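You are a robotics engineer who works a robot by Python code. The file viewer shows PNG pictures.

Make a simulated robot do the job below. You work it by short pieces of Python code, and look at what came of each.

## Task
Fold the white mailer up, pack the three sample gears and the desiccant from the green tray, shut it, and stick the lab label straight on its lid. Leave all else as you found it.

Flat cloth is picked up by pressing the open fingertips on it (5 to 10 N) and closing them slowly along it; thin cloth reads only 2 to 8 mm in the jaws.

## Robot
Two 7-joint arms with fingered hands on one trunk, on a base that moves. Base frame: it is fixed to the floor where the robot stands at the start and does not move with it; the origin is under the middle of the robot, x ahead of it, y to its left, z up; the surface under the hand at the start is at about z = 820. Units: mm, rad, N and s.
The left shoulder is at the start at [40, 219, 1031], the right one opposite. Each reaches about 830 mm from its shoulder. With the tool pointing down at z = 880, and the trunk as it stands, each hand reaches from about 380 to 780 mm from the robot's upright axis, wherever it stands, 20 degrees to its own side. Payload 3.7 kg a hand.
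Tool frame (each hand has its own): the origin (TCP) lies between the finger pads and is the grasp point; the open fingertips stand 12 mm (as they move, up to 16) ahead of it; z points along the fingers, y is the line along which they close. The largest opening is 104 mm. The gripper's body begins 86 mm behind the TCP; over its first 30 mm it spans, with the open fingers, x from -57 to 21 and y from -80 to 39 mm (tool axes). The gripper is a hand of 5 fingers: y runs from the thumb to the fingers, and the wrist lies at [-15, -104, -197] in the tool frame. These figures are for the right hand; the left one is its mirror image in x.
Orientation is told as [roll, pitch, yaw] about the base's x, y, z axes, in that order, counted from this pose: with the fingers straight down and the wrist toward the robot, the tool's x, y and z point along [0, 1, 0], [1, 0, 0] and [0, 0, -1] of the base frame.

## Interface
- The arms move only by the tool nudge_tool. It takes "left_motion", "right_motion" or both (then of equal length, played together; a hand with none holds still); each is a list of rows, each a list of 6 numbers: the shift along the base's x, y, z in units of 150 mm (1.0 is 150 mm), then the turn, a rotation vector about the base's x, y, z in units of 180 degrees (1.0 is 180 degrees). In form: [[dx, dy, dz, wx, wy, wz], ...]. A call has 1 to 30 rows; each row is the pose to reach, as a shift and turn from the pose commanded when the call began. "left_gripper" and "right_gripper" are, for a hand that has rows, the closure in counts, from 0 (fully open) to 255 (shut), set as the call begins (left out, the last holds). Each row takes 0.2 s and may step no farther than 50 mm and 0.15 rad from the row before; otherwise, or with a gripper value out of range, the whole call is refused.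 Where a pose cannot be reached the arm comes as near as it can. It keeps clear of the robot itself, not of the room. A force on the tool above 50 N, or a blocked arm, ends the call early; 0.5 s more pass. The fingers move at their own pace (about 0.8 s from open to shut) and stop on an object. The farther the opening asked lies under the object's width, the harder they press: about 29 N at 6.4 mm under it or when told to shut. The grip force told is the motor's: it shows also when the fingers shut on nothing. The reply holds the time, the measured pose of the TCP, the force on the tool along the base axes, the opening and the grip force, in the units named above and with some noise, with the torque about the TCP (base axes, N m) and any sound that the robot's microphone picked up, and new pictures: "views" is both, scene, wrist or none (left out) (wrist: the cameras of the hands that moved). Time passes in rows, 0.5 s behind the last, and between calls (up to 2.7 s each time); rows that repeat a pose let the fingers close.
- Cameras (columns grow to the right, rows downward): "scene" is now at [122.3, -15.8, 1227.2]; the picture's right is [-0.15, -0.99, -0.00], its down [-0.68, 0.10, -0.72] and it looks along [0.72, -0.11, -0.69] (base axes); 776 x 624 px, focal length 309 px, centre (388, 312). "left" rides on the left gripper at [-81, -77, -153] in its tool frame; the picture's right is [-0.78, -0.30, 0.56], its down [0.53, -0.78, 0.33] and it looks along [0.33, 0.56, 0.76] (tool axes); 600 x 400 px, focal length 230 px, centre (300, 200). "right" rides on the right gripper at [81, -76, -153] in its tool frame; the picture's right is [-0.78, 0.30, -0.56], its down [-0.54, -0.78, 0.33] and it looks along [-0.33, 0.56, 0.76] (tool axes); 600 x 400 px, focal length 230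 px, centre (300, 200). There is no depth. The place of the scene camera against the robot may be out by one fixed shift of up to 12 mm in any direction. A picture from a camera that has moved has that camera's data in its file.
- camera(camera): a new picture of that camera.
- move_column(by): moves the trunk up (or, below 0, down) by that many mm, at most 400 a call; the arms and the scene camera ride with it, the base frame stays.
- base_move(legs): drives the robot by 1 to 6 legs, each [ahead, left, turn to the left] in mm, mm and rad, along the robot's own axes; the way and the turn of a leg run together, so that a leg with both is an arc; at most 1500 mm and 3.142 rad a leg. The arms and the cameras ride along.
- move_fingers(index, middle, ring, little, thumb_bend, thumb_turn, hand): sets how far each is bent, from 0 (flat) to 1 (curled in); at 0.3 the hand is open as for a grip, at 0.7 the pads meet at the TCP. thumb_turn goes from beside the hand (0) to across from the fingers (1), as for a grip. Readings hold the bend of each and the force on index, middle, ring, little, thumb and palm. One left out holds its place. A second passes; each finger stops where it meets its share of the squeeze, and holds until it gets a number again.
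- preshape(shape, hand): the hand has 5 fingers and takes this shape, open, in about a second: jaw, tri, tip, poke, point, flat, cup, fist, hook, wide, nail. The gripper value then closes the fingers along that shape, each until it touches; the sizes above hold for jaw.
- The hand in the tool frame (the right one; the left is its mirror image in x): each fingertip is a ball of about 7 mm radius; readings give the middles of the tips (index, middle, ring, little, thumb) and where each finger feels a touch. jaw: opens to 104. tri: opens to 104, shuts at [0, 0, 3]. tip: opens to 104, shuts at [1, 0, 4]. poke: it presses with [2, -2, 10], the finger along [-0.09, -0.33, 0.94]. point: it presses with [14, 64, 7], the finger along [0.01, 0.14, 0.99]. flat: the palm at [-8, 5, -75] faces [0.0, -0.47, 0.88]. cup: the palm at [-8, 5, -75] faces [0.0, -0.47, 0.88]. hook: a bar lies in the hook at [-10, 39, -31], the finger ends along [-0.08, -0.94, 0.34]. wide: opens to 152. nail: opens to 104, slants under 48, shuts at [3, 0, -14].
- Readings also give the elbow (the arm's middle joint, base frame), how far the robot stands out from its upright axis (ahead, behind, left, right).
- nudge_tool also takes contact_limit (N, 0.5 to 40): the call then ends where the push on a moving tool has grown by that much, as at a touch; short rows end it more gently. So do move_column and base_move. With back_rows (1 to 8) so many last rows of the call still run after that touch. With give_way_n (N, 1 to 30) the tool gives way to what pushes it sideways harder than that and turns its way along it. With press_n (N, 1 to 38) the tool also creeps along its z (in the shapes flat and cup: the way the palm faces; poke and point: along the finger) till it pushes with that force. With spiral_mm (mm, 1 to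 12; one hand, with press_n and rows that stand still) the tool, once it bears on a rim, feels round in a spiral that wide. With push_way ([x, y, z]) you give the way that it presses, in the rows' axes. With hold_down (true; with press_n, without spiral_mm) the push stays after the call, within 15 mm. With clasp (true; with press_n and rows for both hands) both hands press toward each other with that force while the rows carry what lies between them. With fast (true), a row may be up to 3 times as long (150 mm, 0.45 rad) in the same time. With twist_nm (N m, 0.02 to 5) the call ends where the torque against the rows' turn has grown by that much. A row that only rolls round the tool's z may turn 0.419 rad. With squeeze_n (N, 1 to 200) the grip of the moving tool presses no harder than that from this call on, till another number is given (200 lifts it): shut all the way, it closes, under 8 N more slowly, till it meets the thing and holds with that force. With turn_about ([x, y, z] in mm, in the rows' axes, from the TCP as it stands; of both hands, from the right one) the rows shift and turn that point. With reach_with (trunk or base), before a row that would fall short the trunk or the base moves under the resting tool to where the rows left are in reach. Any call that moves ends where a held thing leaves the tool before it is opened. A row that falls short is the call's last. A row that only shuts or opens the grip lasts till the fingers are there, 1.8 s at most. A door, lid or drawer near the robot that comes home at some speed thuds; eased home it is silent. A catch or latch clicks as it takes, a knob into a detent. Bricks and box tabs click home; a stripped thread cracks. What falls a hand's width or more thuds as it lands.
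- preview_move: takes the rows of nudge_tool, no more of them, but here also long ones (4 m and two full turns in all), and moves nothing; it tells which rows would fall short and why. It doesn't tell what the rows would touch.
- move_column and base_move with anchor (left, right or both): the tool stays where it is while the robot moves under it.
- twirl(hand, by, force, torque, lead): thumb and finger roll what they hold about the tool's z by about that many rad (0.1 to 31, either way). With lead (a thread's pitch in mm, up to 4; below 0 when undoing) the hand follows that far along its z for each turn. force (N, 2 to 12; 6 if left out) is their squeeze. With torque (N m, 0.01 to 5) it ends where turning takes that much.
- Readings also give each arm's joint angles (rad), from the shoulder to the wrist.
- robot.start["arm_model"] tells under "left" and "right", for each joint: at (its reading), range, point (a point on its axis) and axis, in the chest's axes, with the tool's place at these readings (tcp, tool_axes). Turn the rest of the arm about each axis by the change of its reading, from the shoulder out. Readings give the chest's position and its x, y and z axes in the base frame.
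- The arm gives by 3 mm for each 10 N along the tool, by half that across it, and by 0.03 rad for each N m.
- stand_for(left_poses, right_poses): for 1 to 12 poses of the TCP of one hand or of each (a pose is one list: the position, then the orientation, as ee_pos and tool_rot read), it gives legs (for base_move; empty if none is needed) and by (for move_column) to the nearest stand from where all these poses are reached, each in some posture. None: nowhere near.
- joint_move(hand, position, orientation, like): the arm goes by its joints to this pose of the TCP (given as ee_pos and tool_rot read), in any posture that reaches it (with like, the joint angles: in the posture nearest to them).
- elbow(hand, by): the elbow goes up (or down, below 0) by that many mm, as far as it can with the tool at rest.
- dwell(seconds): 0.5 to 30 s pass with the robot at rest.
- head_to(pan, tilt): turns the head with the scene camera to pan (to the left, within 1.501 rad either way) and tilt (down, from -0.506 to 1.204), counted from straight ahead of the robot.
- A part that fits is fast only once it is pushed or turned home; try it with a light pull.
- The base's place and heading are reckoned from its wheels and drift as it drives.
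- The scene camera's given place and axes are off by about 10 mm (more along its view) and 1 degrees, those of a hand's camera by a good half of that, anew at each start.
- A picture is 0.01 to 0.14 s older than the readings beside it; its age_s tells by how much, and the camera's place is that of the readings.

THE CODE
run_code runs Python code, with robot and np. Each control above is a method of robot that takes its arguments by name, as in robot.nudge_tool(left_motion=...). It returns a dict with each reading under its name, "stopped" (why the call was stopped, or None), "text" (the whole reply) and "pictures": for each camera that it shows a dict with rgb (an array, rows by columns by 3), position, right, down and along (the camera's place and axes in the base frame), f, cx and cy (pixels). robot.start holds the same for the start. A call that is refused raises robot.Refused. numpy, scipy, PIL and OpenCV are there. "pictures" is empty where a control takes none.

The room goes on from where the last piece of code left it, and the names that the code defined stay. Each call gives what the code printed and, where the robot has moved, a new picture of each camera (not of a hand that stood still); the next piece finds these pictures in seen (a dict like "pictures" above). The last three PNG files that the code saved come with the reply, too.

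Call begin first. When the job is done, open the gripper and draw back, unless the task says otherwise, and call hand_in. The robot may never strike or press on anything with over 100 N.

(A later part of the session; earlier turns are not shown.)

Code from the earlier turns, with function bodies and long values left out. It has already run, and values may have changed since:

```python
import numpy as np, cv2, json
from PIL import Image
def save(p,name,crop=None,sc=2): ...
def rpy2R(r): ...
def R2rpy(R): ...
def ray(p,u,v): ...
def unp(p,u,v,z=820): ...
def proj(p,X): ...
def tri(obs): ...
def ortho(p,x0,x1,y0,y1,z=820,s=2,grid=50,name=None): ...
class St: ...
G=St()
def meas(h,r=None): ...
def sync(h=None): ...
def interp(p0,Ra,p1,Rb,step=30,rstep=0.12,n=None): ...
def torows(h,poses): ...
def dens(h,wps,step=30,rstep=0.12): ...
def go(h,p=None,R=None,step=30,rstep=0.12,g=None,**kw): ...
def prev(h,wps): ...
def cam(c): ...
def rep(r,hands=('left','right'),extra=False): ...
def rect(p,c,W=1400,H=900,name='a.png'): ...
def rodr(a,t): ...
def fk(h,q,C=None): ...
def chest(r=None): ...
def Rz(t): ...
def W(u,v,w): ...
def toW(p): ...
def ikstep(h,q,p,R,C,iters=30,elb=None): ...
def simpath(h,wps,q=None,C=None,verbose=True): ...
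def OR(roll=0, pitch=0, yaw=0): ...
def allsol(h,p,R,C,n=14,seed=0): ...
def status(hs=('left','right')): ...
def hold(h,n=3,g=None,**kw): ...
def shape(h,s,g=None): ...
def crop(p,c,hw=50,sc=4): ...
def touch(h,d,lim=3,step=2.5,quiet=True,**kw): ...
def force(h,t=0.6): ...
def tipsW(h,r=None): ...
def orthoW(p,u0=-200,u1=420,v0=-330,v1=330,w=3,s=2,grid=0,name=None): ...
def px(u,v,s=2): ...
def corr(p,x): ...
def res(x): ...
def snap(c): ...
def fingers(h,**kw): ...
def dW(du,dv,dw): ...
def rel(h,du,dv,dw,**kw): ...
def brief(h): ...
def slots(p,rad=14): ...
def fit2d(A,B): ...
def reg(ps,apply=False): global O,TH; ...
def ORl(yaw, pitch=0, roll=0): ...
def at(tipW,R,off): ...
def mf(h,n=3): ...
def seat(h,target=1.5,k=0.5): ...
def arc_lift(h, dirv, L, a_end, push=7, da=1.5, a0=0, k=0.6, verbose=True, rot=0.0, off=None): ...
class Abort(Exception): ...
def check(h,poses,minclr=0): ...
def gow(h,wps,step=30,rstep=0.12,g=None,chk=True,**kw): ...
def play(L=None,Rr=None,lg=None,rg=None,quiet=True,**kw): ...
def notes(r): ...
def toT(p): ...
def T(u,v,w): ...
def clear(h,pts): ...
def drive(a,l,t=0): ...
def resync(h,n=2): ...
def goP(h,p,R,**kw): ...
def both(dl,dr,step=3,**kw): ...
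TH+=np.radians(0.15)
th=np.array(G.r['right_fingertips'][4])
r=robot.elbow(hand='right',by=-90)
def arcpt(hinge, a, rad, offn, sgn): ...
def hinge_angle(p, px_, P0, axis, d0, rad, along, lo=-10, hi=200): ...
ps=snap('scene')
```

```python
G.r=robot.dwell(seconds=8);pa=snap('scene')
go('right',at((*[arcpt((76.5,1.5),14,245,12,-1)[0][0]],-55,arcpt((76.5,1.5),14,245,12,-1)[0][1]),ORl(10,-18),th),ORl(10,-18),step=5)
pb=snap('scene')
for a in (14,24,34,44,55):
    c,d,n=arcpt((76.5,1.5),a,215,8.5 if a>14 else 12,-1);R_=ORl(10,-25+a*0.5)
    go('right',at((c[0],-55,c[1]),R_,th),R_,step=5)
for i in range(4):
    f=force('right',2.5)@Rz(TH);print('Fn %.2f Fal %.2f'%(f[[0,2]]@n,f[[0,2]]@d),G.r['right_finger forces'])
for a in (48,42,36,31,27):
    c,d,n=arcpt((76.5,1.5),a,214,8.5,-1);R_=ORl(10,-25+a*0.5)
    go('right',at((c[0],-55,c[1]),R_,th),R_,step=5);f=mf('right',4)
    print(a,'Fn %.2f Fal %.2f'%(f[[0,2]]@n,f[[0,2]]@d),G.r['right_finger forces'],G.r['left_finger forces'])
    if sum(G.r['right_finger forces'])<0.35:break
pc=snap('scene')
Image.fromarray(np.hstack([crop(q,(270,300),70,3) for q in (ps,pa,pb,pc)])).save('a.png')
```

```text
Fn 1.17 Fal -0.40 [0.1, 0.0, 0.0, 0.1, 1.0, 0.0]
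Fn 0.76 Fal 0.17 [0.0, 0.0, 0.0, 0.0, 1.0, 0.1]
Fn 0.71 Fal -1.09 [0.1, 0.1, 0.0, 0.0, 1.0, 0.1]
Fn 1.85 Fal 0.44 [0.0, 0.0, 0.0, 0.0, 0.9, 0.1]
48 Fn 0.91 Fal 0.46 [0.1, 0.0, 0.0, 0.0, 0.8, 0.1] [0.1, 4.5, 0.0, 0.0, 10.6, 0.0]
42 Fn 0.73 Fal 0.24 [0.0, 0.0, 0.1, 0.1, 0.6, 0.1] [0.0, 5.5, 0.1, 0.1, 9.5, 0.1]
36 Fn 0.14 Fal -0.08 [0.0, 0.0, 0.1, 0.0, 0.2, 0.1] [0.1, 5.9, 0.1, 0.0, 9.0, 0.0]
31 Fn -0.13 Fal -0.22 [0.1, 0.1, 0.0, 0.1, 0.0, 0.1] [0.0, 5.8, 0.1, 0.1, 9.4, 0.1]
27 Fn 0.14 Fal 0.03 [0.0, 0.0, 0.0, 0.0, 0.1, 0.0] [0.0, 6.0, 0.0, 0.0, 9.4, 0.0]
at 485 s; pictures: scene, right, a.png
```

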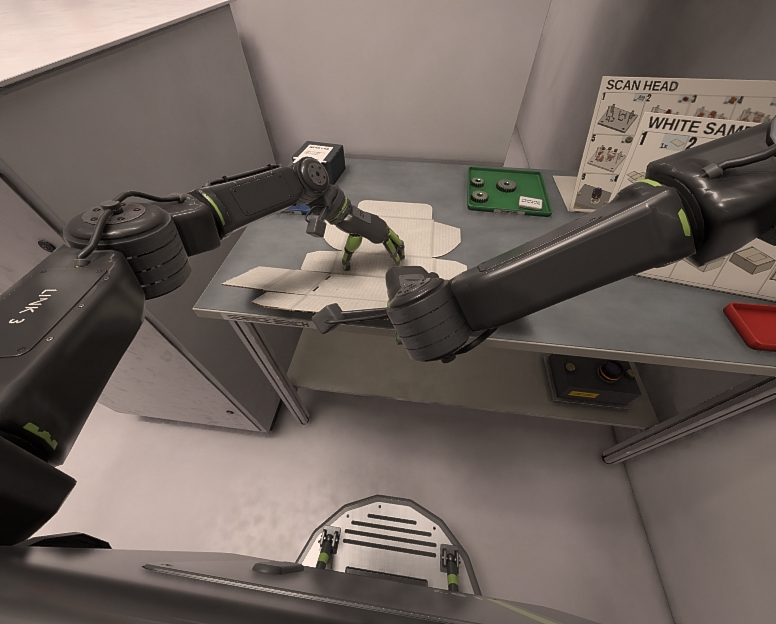

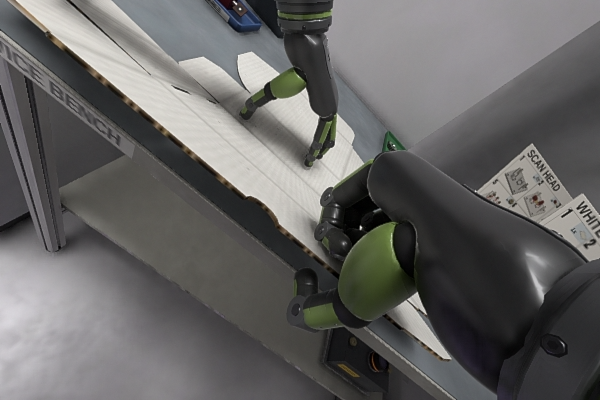

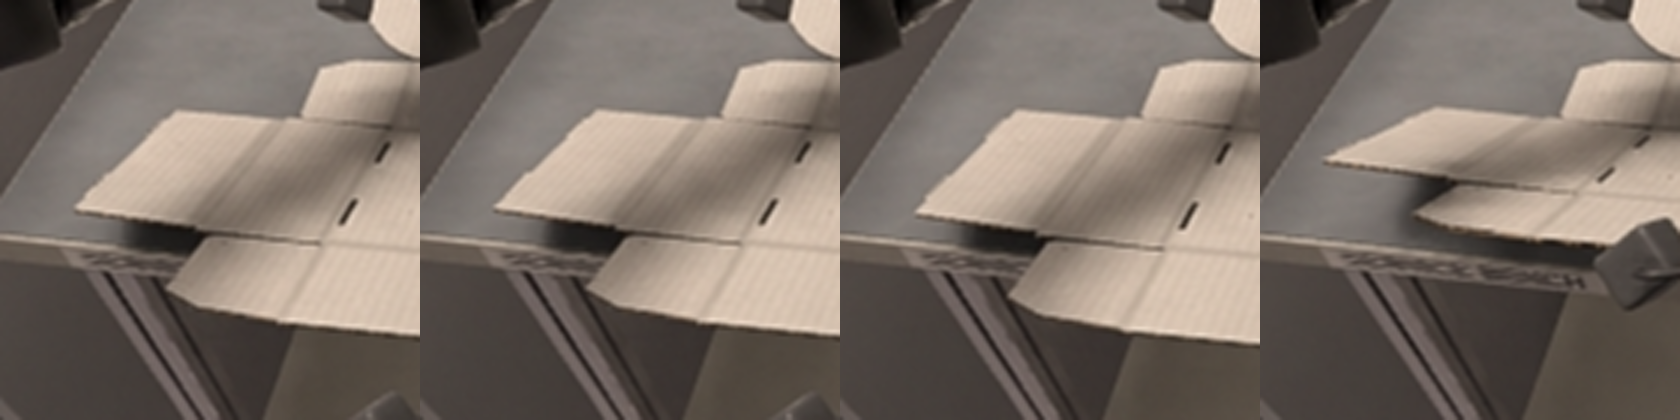

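```python
c,d,n=arcpt((76.5,1.5),32,270,10,-1)
go('right',at((c[0],-55,c[1]),ORl(10,-12),th),ORl(10,-12),step=10)
rel('right',0,-20,40)
r=robot.elbow(hand='right',by=-170);G.r=r;notes(r);sync('right');status(['right'])
gow('right',[(W(-100,-200,200),ORl(20,-15)),(W(-40,-330,200),ORl(30,-15))])
rel('left',0,0,6,step=1);rel('left',0,0,24,step=2);rel('left',0,10,70,step=10,g=0);status()
```

```text
right tcp [-123.1  -69.7  165.7] rpy [ -0.2 -11.7  10.1] elbow [-172. -386.  295.] wrist [-263. -110.  339.] clr 256 q [ 1.48  0.37 -1.41  2.33 -2.4   1.82 -1.56]
left tcp [102.3  36.5 103.1] rpy [ -0.2  -1.5 -78.2] elbow [-177.  258.  314.] wrist [ 95. 147. 299.] clr 119 q [ 1.57  0.42 -1.64  0.89  2.19 -1.12 -1.05]
right tcp [ -42.5 -330.2  200.7] rpy [  0.3 -15.2  29.8] elbow [-397. -595.  315.] wrist [-166. -419.  366.] clr 305 q [ 1.43  1.37 -1.24  2.1  -1.71  0.86 -2.87]
at 501 s; pictures: scene, right, left
```

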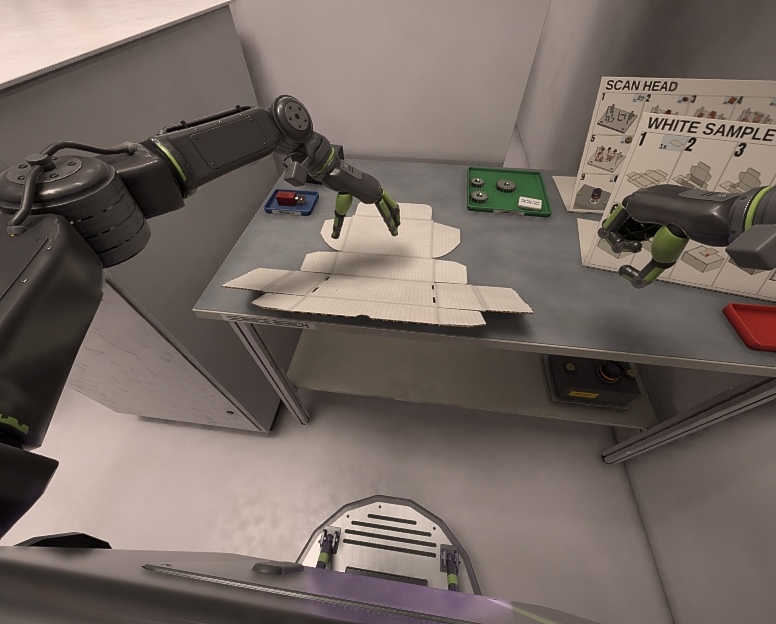

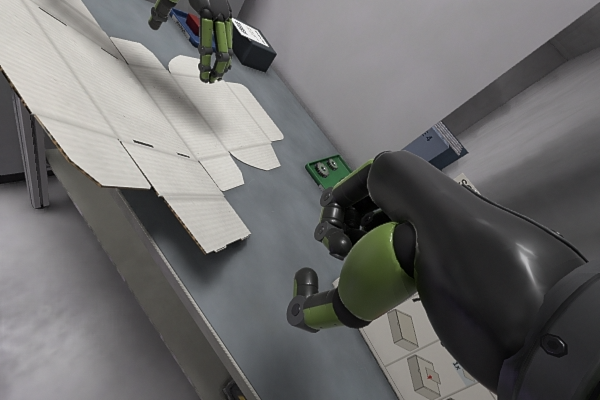

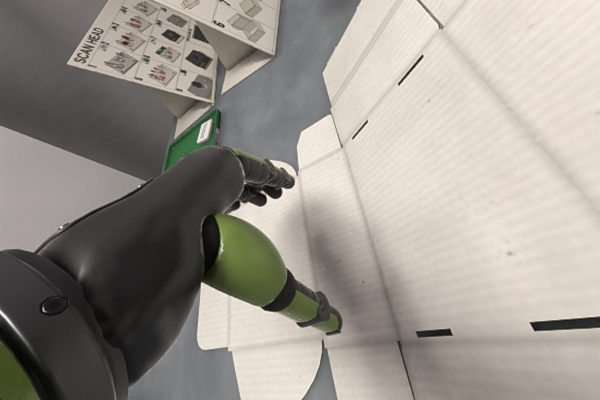

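```python
rel('left',0,20,40)
r=robot.elbow(hand='left',by=-110);G.r=r;notes(r);sync('left')
shape('left','point');hold('left',5);tl=np.array(G.r['left_fingertips'][0]);print(G.r['left_fingertips'])
RL=ORl(-25,-4)
c,d,n=arcpt((76.5,1.5),34,66,-22,-1)
gow('left',[(at((c[0]+10,50,150),RL,tl),RL)]);print(tipsW('left'));status(['left'])
goP('left',at((c[0]+5,40,c[1]+25),RL,tl),RL);print(tipsW('left'))
```

```text
left point None w 0.0 tips [[-13.5, 66.8, -2.5], [9.9, -6.0, -56.0], [24.3, -11.3, -56.5], [37.9, -9.3, -62.4], [-18.3, 32.6, -27.0]] bend [0.26, 0.99, 0.96, 0.96, 0.99, 0.6]
[[-14.4, 62.3, 0.1], [10.2, -7.7, -57.5], [24.9, -10.2, -62.5], [36.8, -9.9, -65.7], [-18.2, 30.0, -26.7]]
[[ 43.62  53.86 149.87]
 [-13.35 107.01 202.34]
 [ -9.79 121.53 207.21]
 [ -4.74 132.29 210.49]
 [ 10.96  64.64 174.23]]
left tcp [ -6.7  93.  145.5] rpy [  0.3  -4.2 -24.8] elbow [-263.  264.  110.] wrist [-109.  156.  335.] clr 164 q [ 0.72  0.38 -0.27  2.    0.66 -1.79  0.15]
[[ 40.3   40.44  79.95]
 [-16.14  93.76 132.8 ]
 [-12.47 108.25 137.71]
 [ -7.35 118.97 140.99]
 [  7.81  51.34 104.47]]
at 511 s; pictures: scene, left
```

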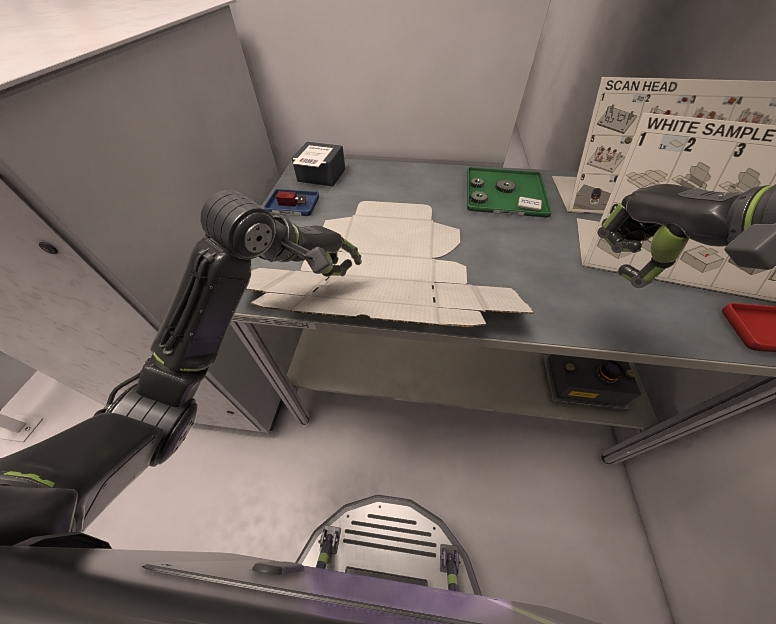

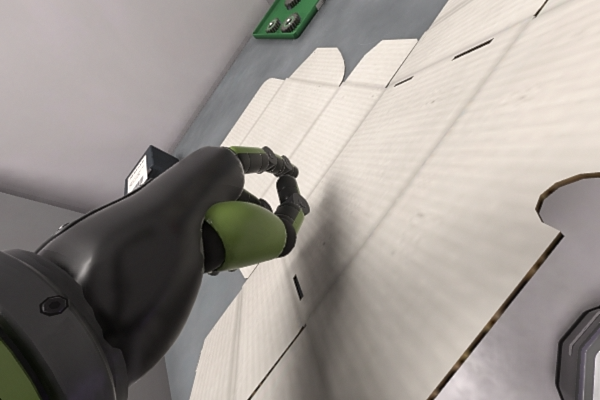

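```python
wps=[]
for a in (36,30,24,18,12,6,3):
    c,d,n=arcpt((76.5,1.5),a,68,-9,-1);wps.append((at((c[0],40,c[1]),RL,tl),RL))
gow('left',wps,step=3,contact_limit=6);brief('left')
touch('left',(0,0,-8),3,1);hold('left',12,press_n=12,hold_down=True,push_way=[0,0,-1]);brief('left');status()
go('right',W(0,-360,150),ORl(60,-25))
```

```text
l tcp [-40.3  81.2   9.5] F [-0.3  0.6  0.4] ff [0.1, 0.0, 0.0, 0.0, 0.0, 0.0] touch [] th [-22.6  52.7  38.1] ix [ 9.9 41.8 13.5] None
l tcp [-39.1  79.8  -1. ] F [-2.7  1.6  9.8] ff [10.8, 0.1, 0.0, 0.0, 0.0, 0.0] touch [(0, [13.3, 38.2, 1.9])] th [-22.3  51.9  28.7] ix [12.6 40.2  6.3] None
left tcp [-39.1  79.8  -1. ] rpy [ -0.2  -5.8 -25.2] elbow [-371.  272.   47.] wrist [-147.  147.  187.] clr 152 q [ 0.3   0.42 -0.32  2.03  0.5  -1.38  0.1 ]
right tcp [ -42.7 -330.4  203.1] rpy [  0.2 -15.4  29.9] elbow [-397. -597.  320.] wrist [-169. -420.  368.] clr 309 q [ 1.49  1.37 -1.31  2.1  -1.7   0.84 -2.87]
Traceback (most recent call last):
  File "code53", line 7, in <module>
    go('right',W(0,-360,150),ORl(60,-25))
    ~~^^^^^^^^^^^^^^^^^^^^^^^^^^^^^^^^^^^
  File "code4", line 57, in go
    return gow(h,[(p,R)],step,rstep,g,**kw)
  File "code39", line 15, in gow
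    if chk and (np.linalg.norm(ps[-1][0]-G.cmd[h][0])>8 or len(ps)>4): check(h,ps)
                                                                       ~~~~~^^^^^^
  File "code39", line 12, in check
    if worst>4 or clr<min(minclr,c0-3): raise Abort('%s reach err %.0f clr %.0f q=%s elbow=%s'%(h,worst,clr,q,toW(pts[3])))
                                        ^^^^^^^^^^^^^^^^^^^^^^^^^^^^^^^^^^^^^^^^^^^^^^^^^^^^^^^^^^^^^^^^^^^^^^^^^^^^^^^^^^^
Abort: right reach err 132 clr 299 q=[ 2.22  1.29 -2.21  2.16 -1.79  0.48 -2.87] elbow=[-392.04 -590.06  372.03]
at 523 s; pictures: scene, left
```

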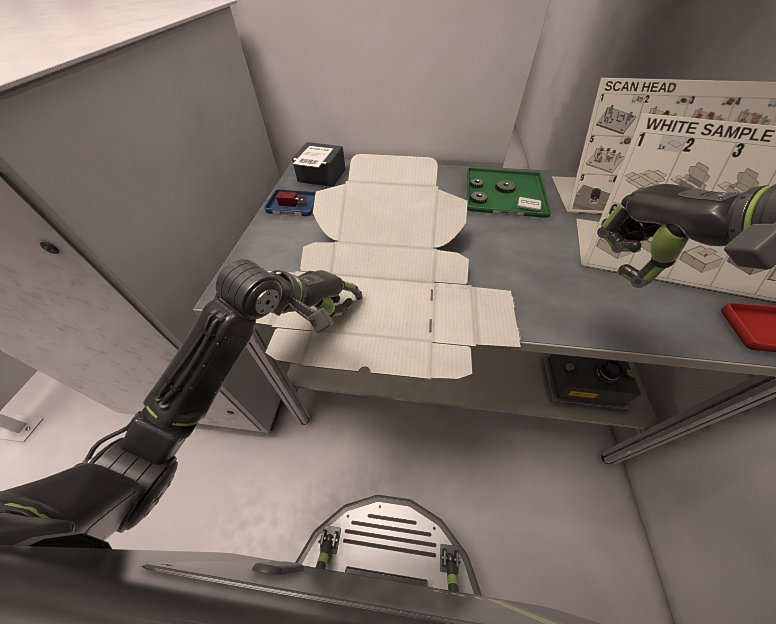

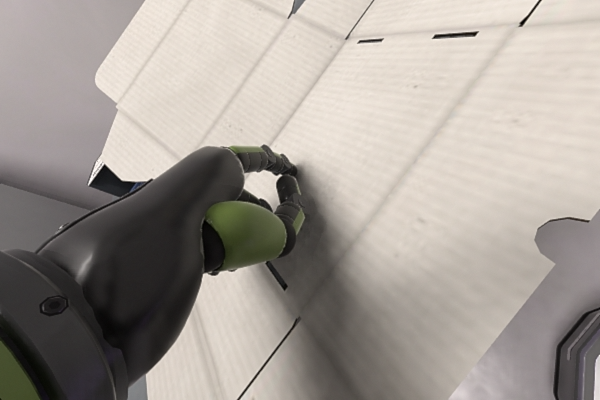

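```python
def jm(h,p,R,like):
    r=robot.joint_move(hand=h,position=list(map(float,p)),orientation=list(map(float,R2rpy(R))),like=list(map(float,like)));G.r=r;notes(r);sync(h);print(r['stopped']);status([h])
q=np.array(G.r['right_joint angles']);ql=q.copy();ql[4]+=np.pi;ql[5]*=-1;ql[6]+=np.pi
pt,Rt=W(-30,-300,280),ORl(35,-35)
qt,e1,e2,pts=ikstep('right',ql,pt,Rt,chest(),60);print(qt,e1,e2,toW(pts[3]))
for t in np.linspace(0,1,7):
    a=fk('right',q+(qt-q)*t);print(toW(a[0]).round(),toW(a[0]+a[1]@np.array([81,-76,-153])).round())
ps=snap('scene')
print(hinge_angle(ps,(468,195),(76.5,0,3),(0,1,0),(1,0,0),198,-176),hinge_angle(ps,(468,257),(76.5,0,3),(0,1,0),(1,0,0),62,-187))
reg([ps]);reg([snap('left')])
```

```text
[ 1.48  1.42 -1.25  2.13  1.48 -0.53  0.21] 0.0025500955200508076 1.1419533861904157e-05 [-412.72 -599.71  319.92]
[ -45. -330.  205.] [-184. -317.  333.]
[ -80. -238.  280.] [-158. -328.  427.]
[ -74. -222.  385.] [-103. -397.  452.]
[ -29. -269.  443.] [ -70. -445.  386.]
[  16. -323.  417.] [ -98. -423.  304.]
[  20. -335.  342.] [-162. -359.  294.]
[ -30. -300.  280.] [-199. -320.  362.]
(np.float64(36.0), np.float64(1.3320913795007603)) (np.float64(33.0), np.float64(0.7616281077810056))
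n 2 shift [ 0.42 -1.78] deg 0.38 res 0.4
n 3 shift [-0.09 -2.75] deg 0.41 res 0.9
at 523 s; pictures: none, as the robot has not moved
```

```python
O=W(0,-2.3,0);TH+=np.radians(0.4)
jm('right',pt,Rt,qt)
shape('right','jaw',100);hold('right',4);tm=np.array(G.r['right_fingertips'][1]);print(G.r['right_fingertips'])
def Rfrom(y,z):
    y=np.array(y,float);z=np.array(z,float);z/=np.linalg.norm(z);y=y-z*(y@z);y/=np.linalg.norm(y)
    return Rz(TH)@np.stack([np.cross(y,z),y,z],1)
def cage(a,psi,s=160,v=-128,gap=0,ar=None):
    ar=np.radians(a if ar is None else ar);a=np.radians(a);d=np.array([np.cos(a),0,np.sin(a)]);no=np.array([np.sin(a),0,-np.cos(a)])
    d2=np.array([np.cos(ar),0,np.sin(ar)]);n2=np.array([np.sin(ar),0,-np.cos(ar)])
    ps_=np.radians(psi);R=Rfrom(n2,np.array([0,1,0])*np.cos(ps_)+d2*np.sin(ps_))
    return at(np.array([76.5,v,1.5])+d*s+no*(8.5+gap),R,tm),R
path=[cage(35,20,v=-230,gap=22,ar=45),cage(35,20,gap=22,ar=45)]+[cage(a,np.interp(a,[35,120],[20,-15]),ar=np.interp(a,[35,60,120],[45,60,115])) for a in (35,50,65,80,95,110,120)]
simpath('right',path)
```

```text
None
right tcp [ -31.5 -298.4  280.6] rpy [  0.  -35.2  34.9] elbow [-417. -596.  320.] wrist [-189. -423.  382.] clr 328 q [ 1.47  1.42 -1.24  2.14  1.49 -0.53  0.2 ]
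right jaw 100 w 64.5 tips [[5.8, 39.4, 3.8], [-11.0, 39.0, 4.1], [-27.8, 38.9, 0.3], [-40.1, 35.2, -9.6], [-0.2, -39.8, 3.4]] bend [0.45, 0.46, 0.46, 0.48, 0.45, 0.99]
[[5.8, 39.4, 3.8], [-11.0, 39.0, 4.1], [-27.8, 38.9, 0.3], [-40.1, 35.2, -9.6], [-0.2, -39.8, 3.4]]
 err 0 q=[ 1.12  0.41 -1.1   0.45  2.61 -0.87  0.69] elbow=[-209. -395.  199.] wrist=[  72. -418.  118.]
 err 0 q=[ 1.1   0.34 -1.16  0.66  2.56 -0.6   0.8 ] elbow=[-207. -375.  187.] wrist=[  72. -316.  118.]
 err 0 q=[ 1.1   0.43 -1.21  0.85  2.54 -0.51  0.9 ] elbow=[-215. -402.  193.] wrist=[  60. -316.  136.]
 err 0 q=[ 1.1   0.54 -1.2   1.07  2.49 -0.46  0.82] elbow=[-229. -435.  198.] wrist=[  39. -323.  161.]
 err 0 q=[ 1.06  0.65 -1.18  1.29  2.43 -0.39  0.71] elbow=[-249. -464.  198.] wrist=[   9. -327.  177.]
 err 0 q=[ 0.96  0.74 -1.09  1.49  2.36 -0.32  0.5 ] elbow=[-277. -487.  185.] wrist=[ -30. -329.  178.]
 err 0 q=[ 0.8   0.8  -0.97  1.68  2.28 -0.24  0.28] elbow=[-309. -503.  166.] wrist=[ -73. -329.  169.]
 err 0 q=[ 0.57  0.82 -0.8   1.83  2.2  -0.2   0.01] elbow=[-349. -506.  135.] wrist=[-118. -326.  148.]
 err 0 q=[ 0.37  0.77 -0.65  1.9   2.14 -0.21 -0.22] elbow=[-383. -496.  105.] wrist=[-147. -324.  127.]
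at 532 s; pictures: scene, right
```

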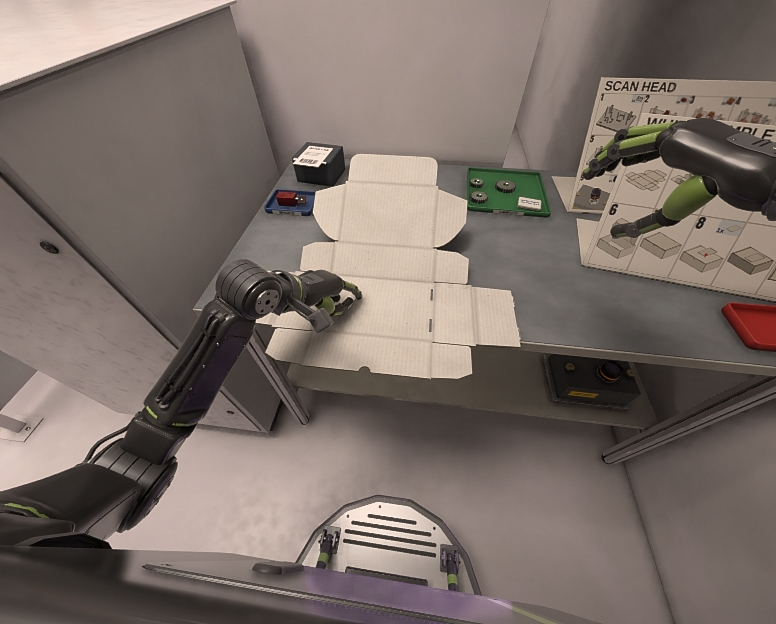

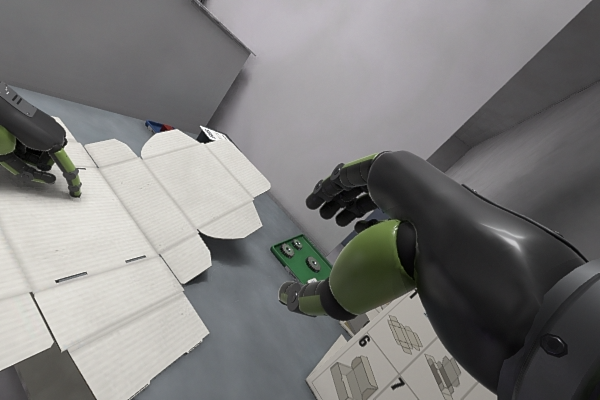

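```python
def cg(a,**k): return cage(a,np.interp(a,[35,120],[20,-15]),ar=np.interp(a,[35,60,120],[45,60,115]),**k)
gow('right',[cg(35,v=-225,gap=20)])
gow('right',[cg(35,gap=20)],step=10,contact_limit=4);brief('right');save(snap('right'),'a.png',None,1.5)
if not G.r['stopped']:
    for a in (38,50,65,80):
        gow('right',[cg(a)],step=5,rstep=0.05);mf('right');brief('right')
brief('left')
```

```text
r tcp [ 202.1 -133.2  104.8] F [-0.2 -0.  -0.3] ff [0.0, 0.0, 0.1, 0.0, 0.1, 0.0] touch [] th [ 174.8 -130.2  133.8] ix [ 234.6 -131.3   81.6] None
r tcp [ 183.9 -134.4  126. ] F [ 0.7  0.1 -0.1] ff [0.5, 0.0, 0.0, 0.0, 0.0, 0.0] touch [(0, [212.8, -133.0, 109.8])] th [ 155.6 -131.4  154. ] ix [ 216.2 -133.   104.4] None
r tcp [ 160.1 -133.6  148. ] F [ 0.7 -0.1 -0.2] ff [0.9, 0.0, 0.1, 0.1, 0.0, 0.0] touch [(0, [191.2, -131.7, 135.3])] th [ 128.4 -130.4  172.1] ix [ 193.8 -131.2  131.4] None
r tcp [ 122.5 -132.4  168.8] F [ 1.1 -0.3 -0.5] ff [0.4, 0.7, 0.5, 0.0, 0.0, 0.0] touch [(0, [153.3, -128.5, 160.3]), (1, [147.4, -125.5, 145.0]), (2, [140.3, -127.3, 130.1])] th [  86.6 -129.2  186.1] ix [ 160.  -128.4  157.5] None
r tcp [  75.3 -131.9  176. ] F [ 1.4 -0.3 -0.9] ff [0.1, 1.5, 0.0, 0.0, 0.1, 0.1] touch [(1, [104.0, -126.5, 158.7])] th [  36.4 -128.5  184.3] ix [ 115.4 -128.2  174.7] None
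l tcp [-37.8  82.1   0.9] F [-0.2 -1.  11.9] ff [12.0, 0.0, 0.0, 0.1, 0.1, 0.1] touch [(0, [13.9, 41.0, 3.7])] th [-21.3  54.2  30.8] ix [12.3 43.7  7. ] None
at 554 s; pictures: scene, right, a.png
```

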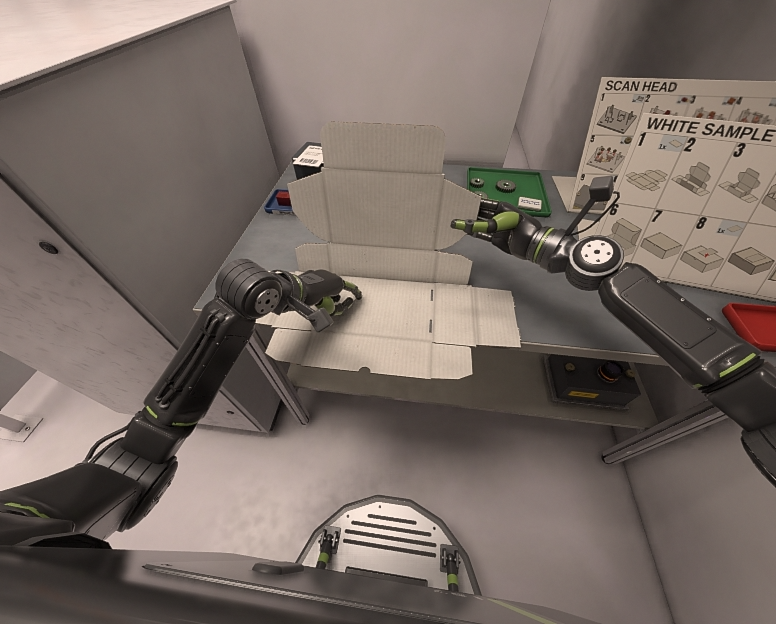

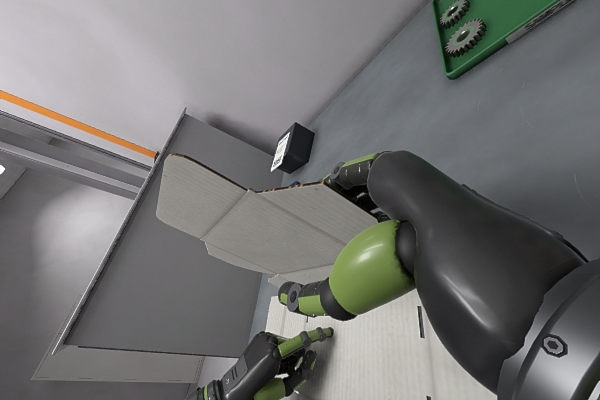

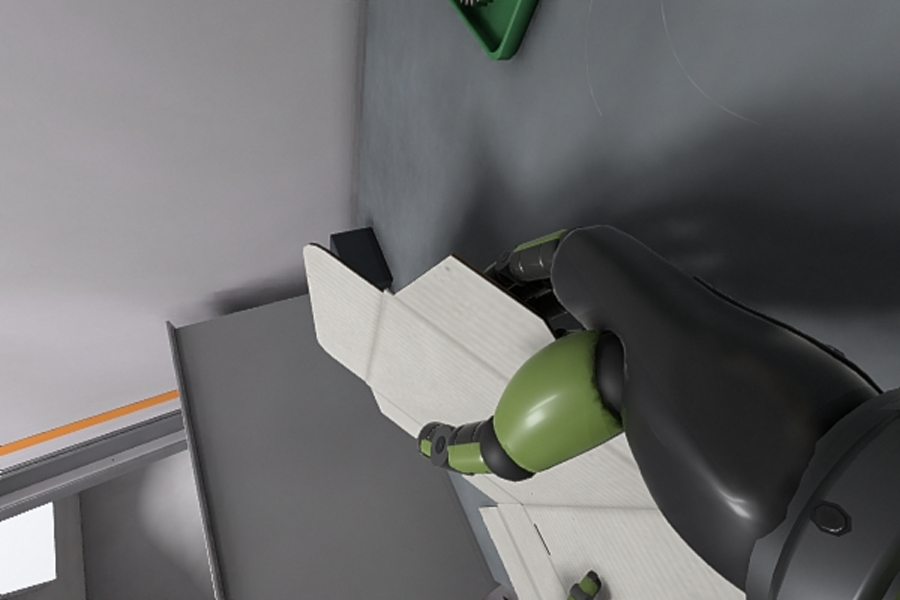

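```python
PAN={}
def addp(n,parent,h0,out,poly): PAN[n]=dict(parent=parent,h0=np.array(h0,float),out=np.array(out,float),poly=np.array(poly,float))
addp('base',None,(0,0),(0,0),[(-76.5,-117.5),(76.5,-117.5),(76.5,117.5),(-76.5,117.5)])
for n,s in(('F',-1),('B',1)):
    addp(n,'base',(s*76.5,0),(s,0),[(s*76.5,-114.5),(s*154.5,-114.5),(s*154.5,114.5),(s*76.5,114.5)])
    for m,t in(('L',1),('R',-1)):
        addp(n+'e'+m,n,(0,t*114.5),(0,t),[(s*a,t*b) for a,b in[(79.5,114.5),(79.5,184),(83,187),(137,187),(149,163),(152,114.5)]])
addp('lid','B',(154.5,0),(1,0),[(154.5,-107),(303.5,-107),(303.5,107),(154.5,107)])
addp('tuck','lid',(303.5,0),(1,0),[(303.5,-103),(360,-103),(372,-98),(377,-87),(377,87),(372,98),(360,103),(303.5,103)])
for m,t in(('L',1),('R',-1)):
    addp('w'+m,'lid',(0,t*107),(0,t),[(a,t*b) for a,b in[(158,107),(160,119),(173,142),(198,163),(222,176),(274,176),(297,107)]])
    addp('S'+m,'base',(0,t*117.5),(0,t),[(-78,t*117.5),(-78,t*196),(78,t*196),(78,t*117.5)])
    addp('s'+m,'S'+m,(0,t*196),(0,t),[(-74,t*196),(-74,t*202),(74,t*202),(74,t*196)])
    addp('I'+m,'s'+m,(0,t*202),(0,t),[(-74,t*202),(-71,t*279),(71,t*279),(74,t*202)])
ANG={n:0. for n in PAN}
def ptf(n,A=None):
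    A=A or ANG;P=PAN[n]
    if P['parent'] is None: return np.eye(3),np.zeros(3)
    R,t=ptf(P['parent'],A);ax=np.cross(np.r_[P['out'],0],[0,0,1.]);Q=rodr(ax,np.radians(A[n]));h=np.r_[P['h0'],1.5]
    return R@Q,t+R@(h-Q@h)
def pp(n,u,v,w=1.5,A=None):
    R,t=ptf(n,A);return R@np.array([u,v,w],float)+t
def outline(n,A=None,w=1.5):
    R,t=ptf(n,A);P=PAN[n]['poly'];X=np.c_[P,np.full(len(P),w)]@R.T+t
    return O+X@Rz(TH).T
def overlay(p,names=None,A=None,sc=3,box=None,name=None,col=(255,0,0)):
    im=cv2.resize(np.ascontiguousarray(p['rgb']),None,fx=sc,fy=sc,interpolation=cv2.INTER_CUBIC);allp=[]
    for n in names or PAN:
        X=outline(n,A)
        if ((X-p['position'])@p['along']).min()<20: continue
        uv=(proj(p,X)+0.5)*sc-0.5;allp.append(uv)
        cv2.polylines(im,[np.round(uv*4).astype(np.int32)],True,col,1,cv2.LINE_AA,2)
    if box is None:
        a=np.vstack(allp)/sc;box=[max(0,a[:,0].min()-15),max(0,a[:,1].min()-15),min(p['rgb'].shape[1],a[:,0].max()+15),min(p['rgb'].shape[0],a[:,1].max()+15)]
    b=[int(x*sc) for x in box];im=im[b[1]:b[3],b[0]:b[2]]
    if name:Image.fromarray(im).save(name)
    return im
def grad(p):
    if 'gx' not in p:
        g=cv2.GaussianBlur(p['rgb'].astype(np.float32).mean(2),(0,0),0.9);p['gx']=cv2.Sobel(g,cv2.CV_32F,1,0)/8;p['gy']=cv2.Sobel(g,cv2.CV_32F,0,1)/8
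    return p['gx'],p['gy']
def escore(p,names,A):
    gx,gy=grad(p);tot=0
    for n in names:
        X=outline(n,A)
        for i in range(len(X)-1):
            a,b=X[i],X[i+1];m=max(2,int(np.linalg.norm(b-a)/3));Y=a+(b-a)*np.linspace(0.1,0.9,m)[:,None]
            if ((Y-p['position'])@p['along']).min()<20: continue
            uv=proj(p,Y).astype(np.float32);t=uv[-1]-uv[0];t/=np.linalg.norm(t)+1e-9
            sx=cv2.remap(gx,uv[None,:,0].copy(),uv[None,:,1].copy(),cv2.INTER_LINEAR)[0];sy=cv2.remap(gy,uv[None,:,0].copy(),uv[None,:,1].copy(),cv2.INTER_LINEAR)[0]
            tot+=np.minimum(np.abs(-t[1]*sx+t[0]*sy),14).sum()
    return tot
def fita(ps,n,lo,hi,names=None,setit=True):
    As=np.arange(lo,hi,0.5);S=np.array([sum(escore(p,names or [n],{**ANG,n:a}) for p in ps) for a in As])
    a=As[S.argmax()];print(n,a,'peak/med %.2f'%(S.max()/np.median(S)))
    if setit:ANG[n]=a
    return a
for a in (95,105,113):
    gow('right',[cg(a)],step=5,rstep=0.05);mf('right');brief('right')
ps=[snap('scene'),snap('left'),snap('right')];fita(ps,'B',80,130,['BeL','BeR']);fita(ps,'lid',-20,30,['wL','tuck'])
G.r=robot.dwell(seconds=3)
for a in (105,98,92,86):
    gow('right',[cg(a)],step=4,rstep=0.05);mf('right');brief('right')
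ps=[snap('scene'),snap('left'),snap('right')];fita(ps,'B',60,120,['BeL','BeR']);fita(ps,'lid',-20,30,['wL','tuck'])
overlay(ps[0],name='a.png');overlay(ps[2],name='b.png',sc=2);
```

```text
r tcp [  31.2 -130.5  169.7] F [ 1.4  0.6 -0. ] ff [0.0, 0.8, 0.4, 0.1, 0.1, 0.0] touch [(1, [63.9, -128.1, 159.2]), (2, [64.7, -132.7, 142.4])] th [  -8.6 -127.1  168. ] ix [  70.5 -126.1  177.6] None
r tcp [   0.4 -127.8  161.4] F [ 0.9 -0.   0.4] ff [0.1, 0.3, 0.6, 0.1, 0.0, 0.0] touch [(1, [33.5, -125.6, 156.5]), (2, [38.2, -130.9, 140.0])] th [ -38.6 -124.7  153.1] ix [  37.9 -122.7  175.2] None
r tcp [ -21.7 -127.2  151.1] F [ 0.8 -0.   0.4] ff [0.0, 0.1, 0.9, 0.1, 0.1, 0.0] touch [(2, [18.0, -132.0, 135.4])] th [ -59.2 -123.9  137.7] ix [  13.8 -121.9  169.4] None
B 111.5 peak/med 1.70
lid 3.0 peak/med 3.01
r tcp [   0.7 -128.9  161.5] F [ 0.4 -0.3  0. ] ff [0.1, 0.2, 0.2, 0.4, 0.0, 0.0] touch [(3, [40.2, -165.8, 128.9])] th [ -38.3 -125.6  153.2] ix [  38.2 -123.9  175.4] None
r tcp [  22.  -129.4  168.5] F [ 0.6 -0.5 -0.1] ff [0.0, 0.1, 0.0, 0.4, 0.0, 0.0] touch [(3, [52.2, -164.9, 131.7])] th [ -17.7 -126.3  164.7] ix [  59.9 -124.5  177.2] None
r tcp [  39.1 -129.   172.1] F [ 0.2  0.  -0. ] ff [0.0, 0.1, 0.1, 0.2, 0.1, 0.0] touch [] th [  -0.7 -125.9  172.2] ix [  77.6 -124.3  177.4] None
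r tcp [  56.8 -130.8  174.7] F [ 0.2 -0.3 -0. ] ff [0.0, 0.1, 0.0, 0.3, 0.0, 0.1] touch [] th [  17.2 -127.5  178.8] ix [  95.7 -126.5  176.3] None
B 87.0 peak/med 1.34
lid 0.0 peak/med 4.26
at 575 s; pictures: scene, right, left, a.png, b.png
```

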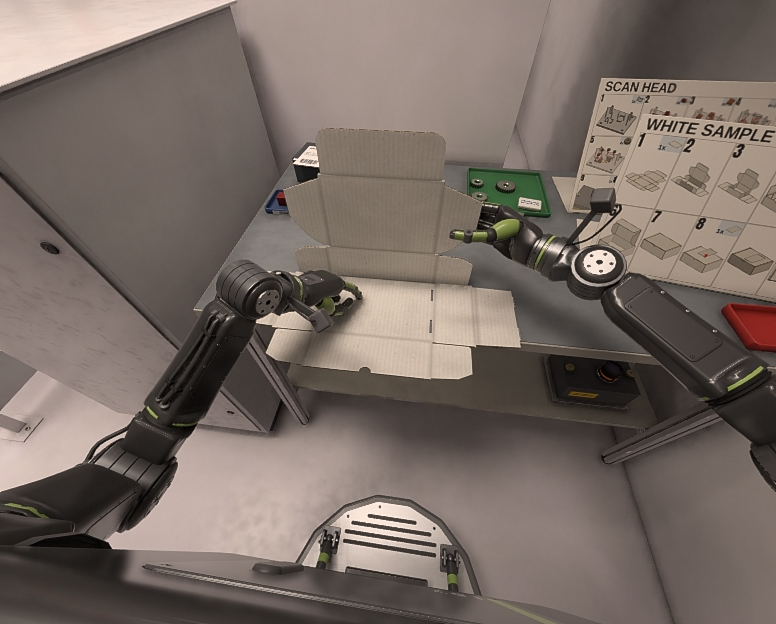

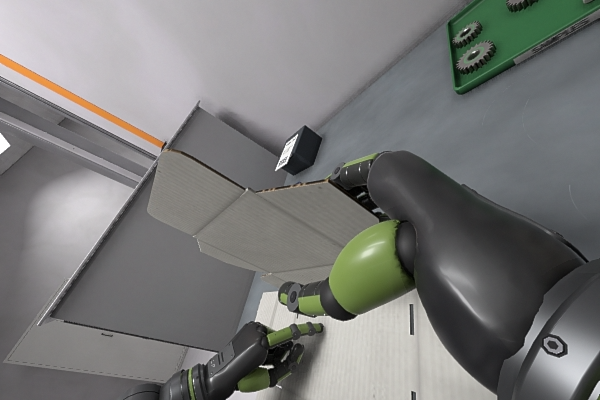

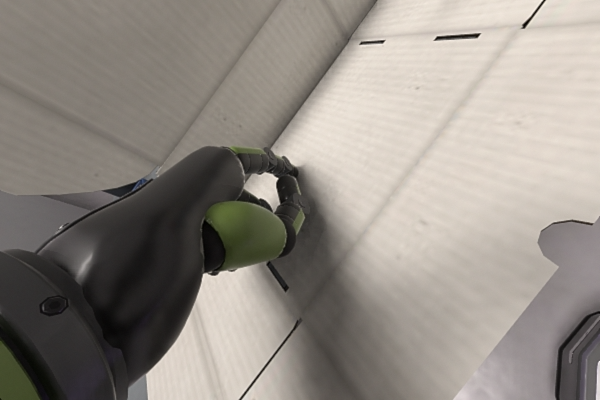

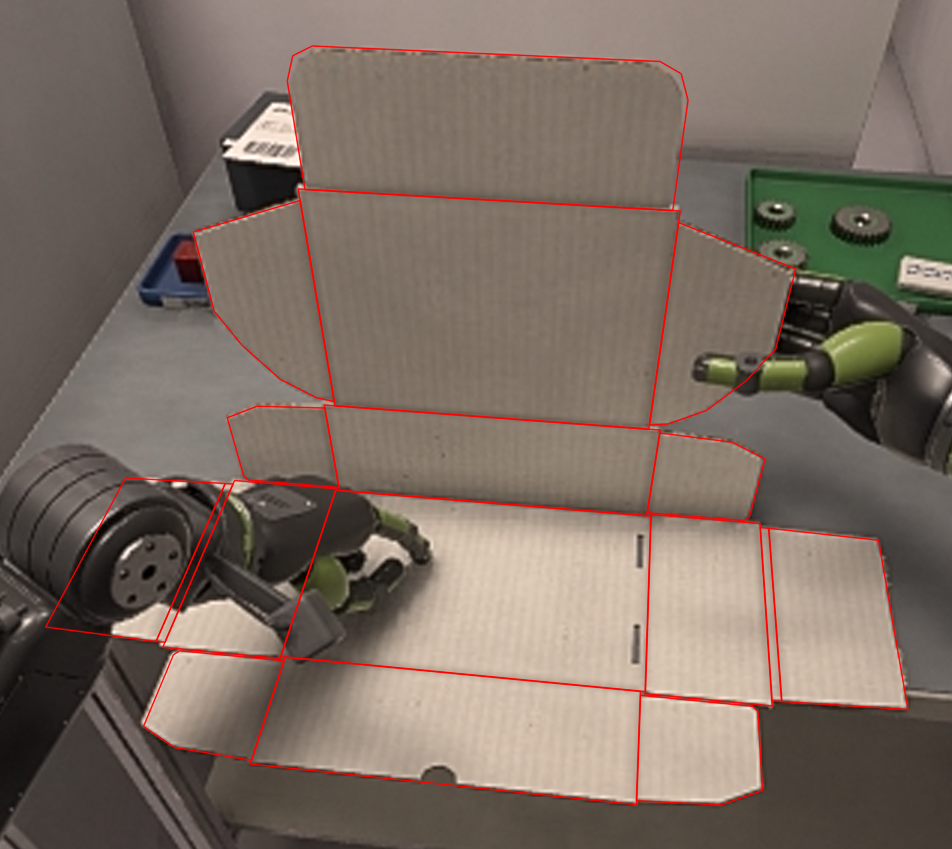

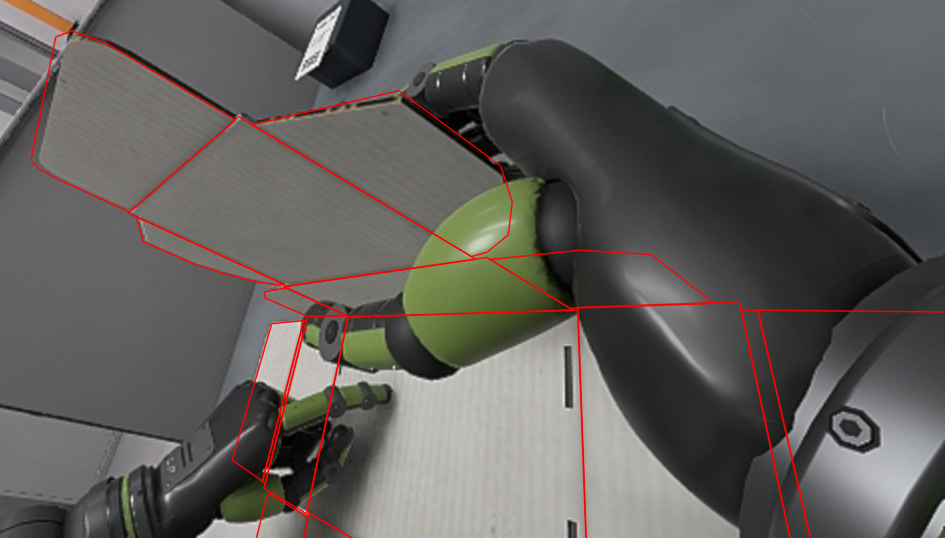

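```python
PAN['tuck']['poly']=np.array([(303.5,-102),(357,-102),(369,-97),(374,-86),(374,86),(369,97),(357,102),(303.5,102)],float)
def measB():
    ps=[snap('scene'),snap('right')];fita(ps,'B',50,130,['BeL','BeR','wL','tuck']);return ps
for a in (80,74):
    gow('right',[cg(a)],step=4,rstep=0.05);mf('right');brief('right');measB()
G.r=robot.dwell(seconds=5);ps=measB()
```

```text
r tcp [  75.5 -131.1  175.9] F [ 0.4 -0.2 -0.3] ff [0.1, 0.0, 0.0, 0.1, 0.1, 0.0] touch [] th [  36.5 -127.8  184. ] ix [ 114.4 -127.   173.9] None
B 82.5 peak/med 2.99
r tcp [  93.5 -130.9  172.3] F [ 0.2 -0.2 -0.1] ff [0.0, 0.0, 0.0, 0.1, 0.1, 0.0] touch [] th [  55.4 -127.7  184. ] ix [ 132.1 -127.   166.9] None
B 83.5 peak/med 3.00
B 83.5 peak/med 2.99
at 585 s; pictures: scene, right, left
```

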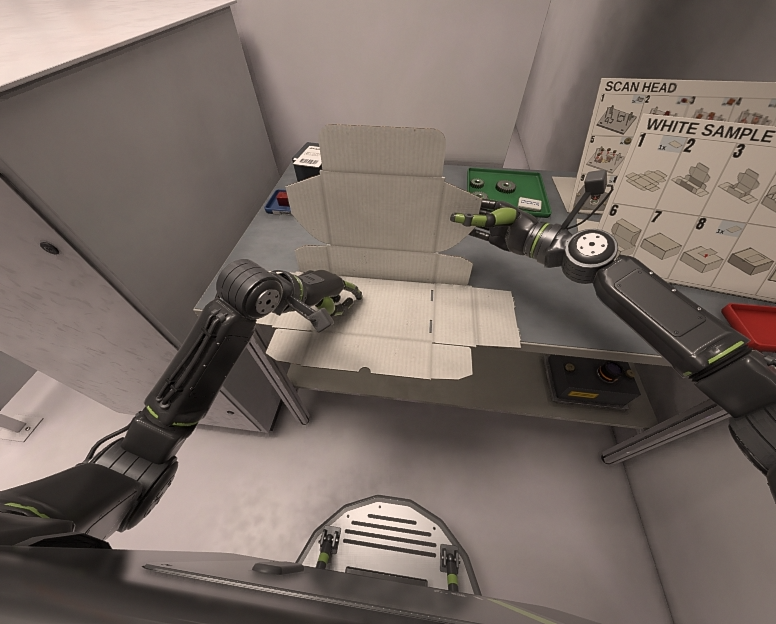

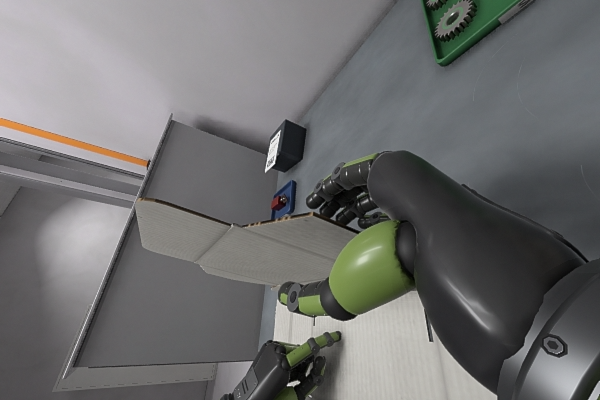

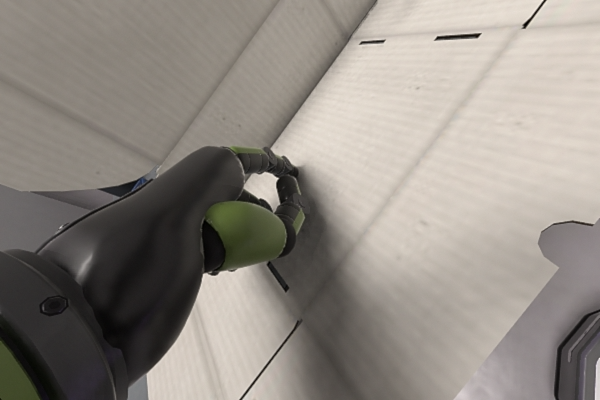

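```python
gow('right',[cg(a) for a in (85,95,105,113,118.5)],step=5,rstep=0.05);mf('right');brief('right')
ps=[snap('scene'),snap('left'),snap('right')];fita(ps,'B',80,130,['BeL','BeR'])
G.r=robot.dwell(seconds=2)
gow('right',[cg(a) for a in (110,100,90,82)],step=4,rstep=0.04);mf('right');brief('right');ps=measB()
```

```text
r tcp [ -34.  -128.9  141.8] F [ 0.9 -0.4  0.2] ff [0.0, 0.5, 0.4, 0.1, 0.0, 0.0] touch [(1, [1.5, -128.4, 142.9]), (2, [9.3, -134.2, 130.2])] th [ -70.  -125.7  124.9] ix [  -0.6 -123.4  161.6] None
B 117.0 peak/med 2.05
r tcp [  70.6 -130.9  174.3] F [-0.1 -0.3 -0. ] ff [0.0, 0.0, 0.0, 0.1, 0.1, 0.1] touch [] th [  31.4 -127.7  180.9] ix [ 109.6 -126.6  173.7] None
B 90.5 peak/med 2.96
at 601 s; pictures: scene, right
```

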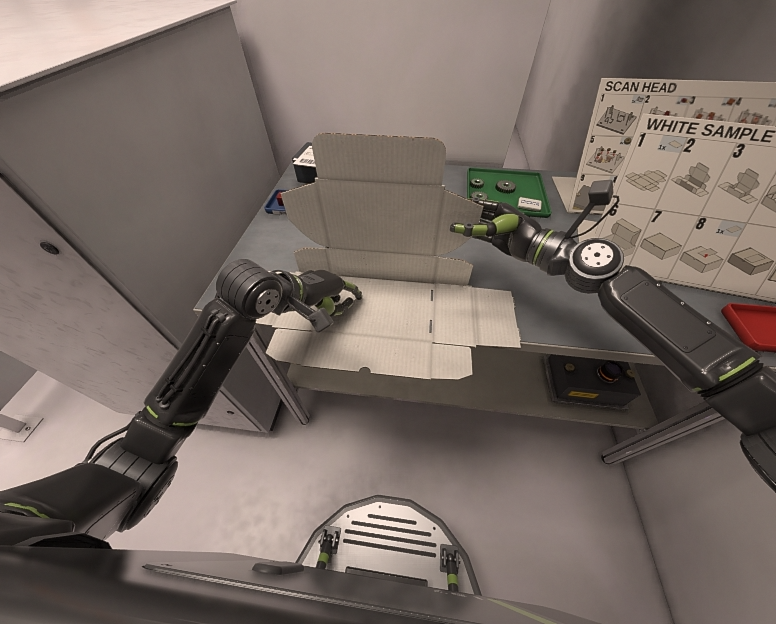

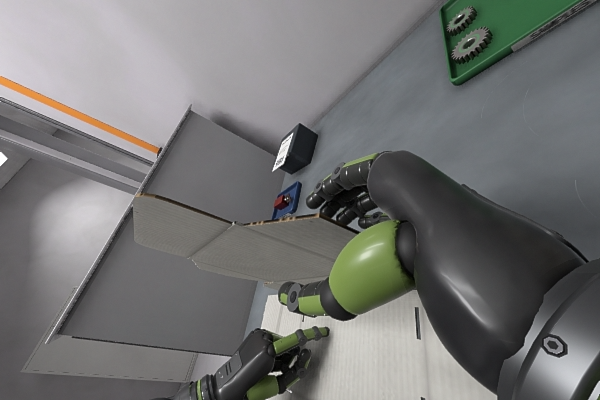

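```python
gow('right',[cg(a) for a in (70,60)],step=3,rstep=0.04);mf('right');brief('right');measB()
gow('right',[cg(a) for a in (70,78)],step=3,rstep=0.04);measB()
gow('right',[cg(78,v=-230)],step=10);ps=measB();fita(ps,'B',70,110,['BeL','BeR'],False)
```

```text
r tcp [ 134.2 -134.1  163.9] F [ 0.1  0.  -0.1] ff [0.0, 0.1, 0.1, 0.1, 0.0, 0.0] touch [] th [ 100.  -130.8  184.3] ix [ 170.7 -131.1  150.2] None
B 79.5 peak/med 3.19
B 79.5 peak/med 3.17
B 79.5 peak/med 3.30
B 79.5 peak/med 1.56
at 614 s; pictures: scene, right, left
```

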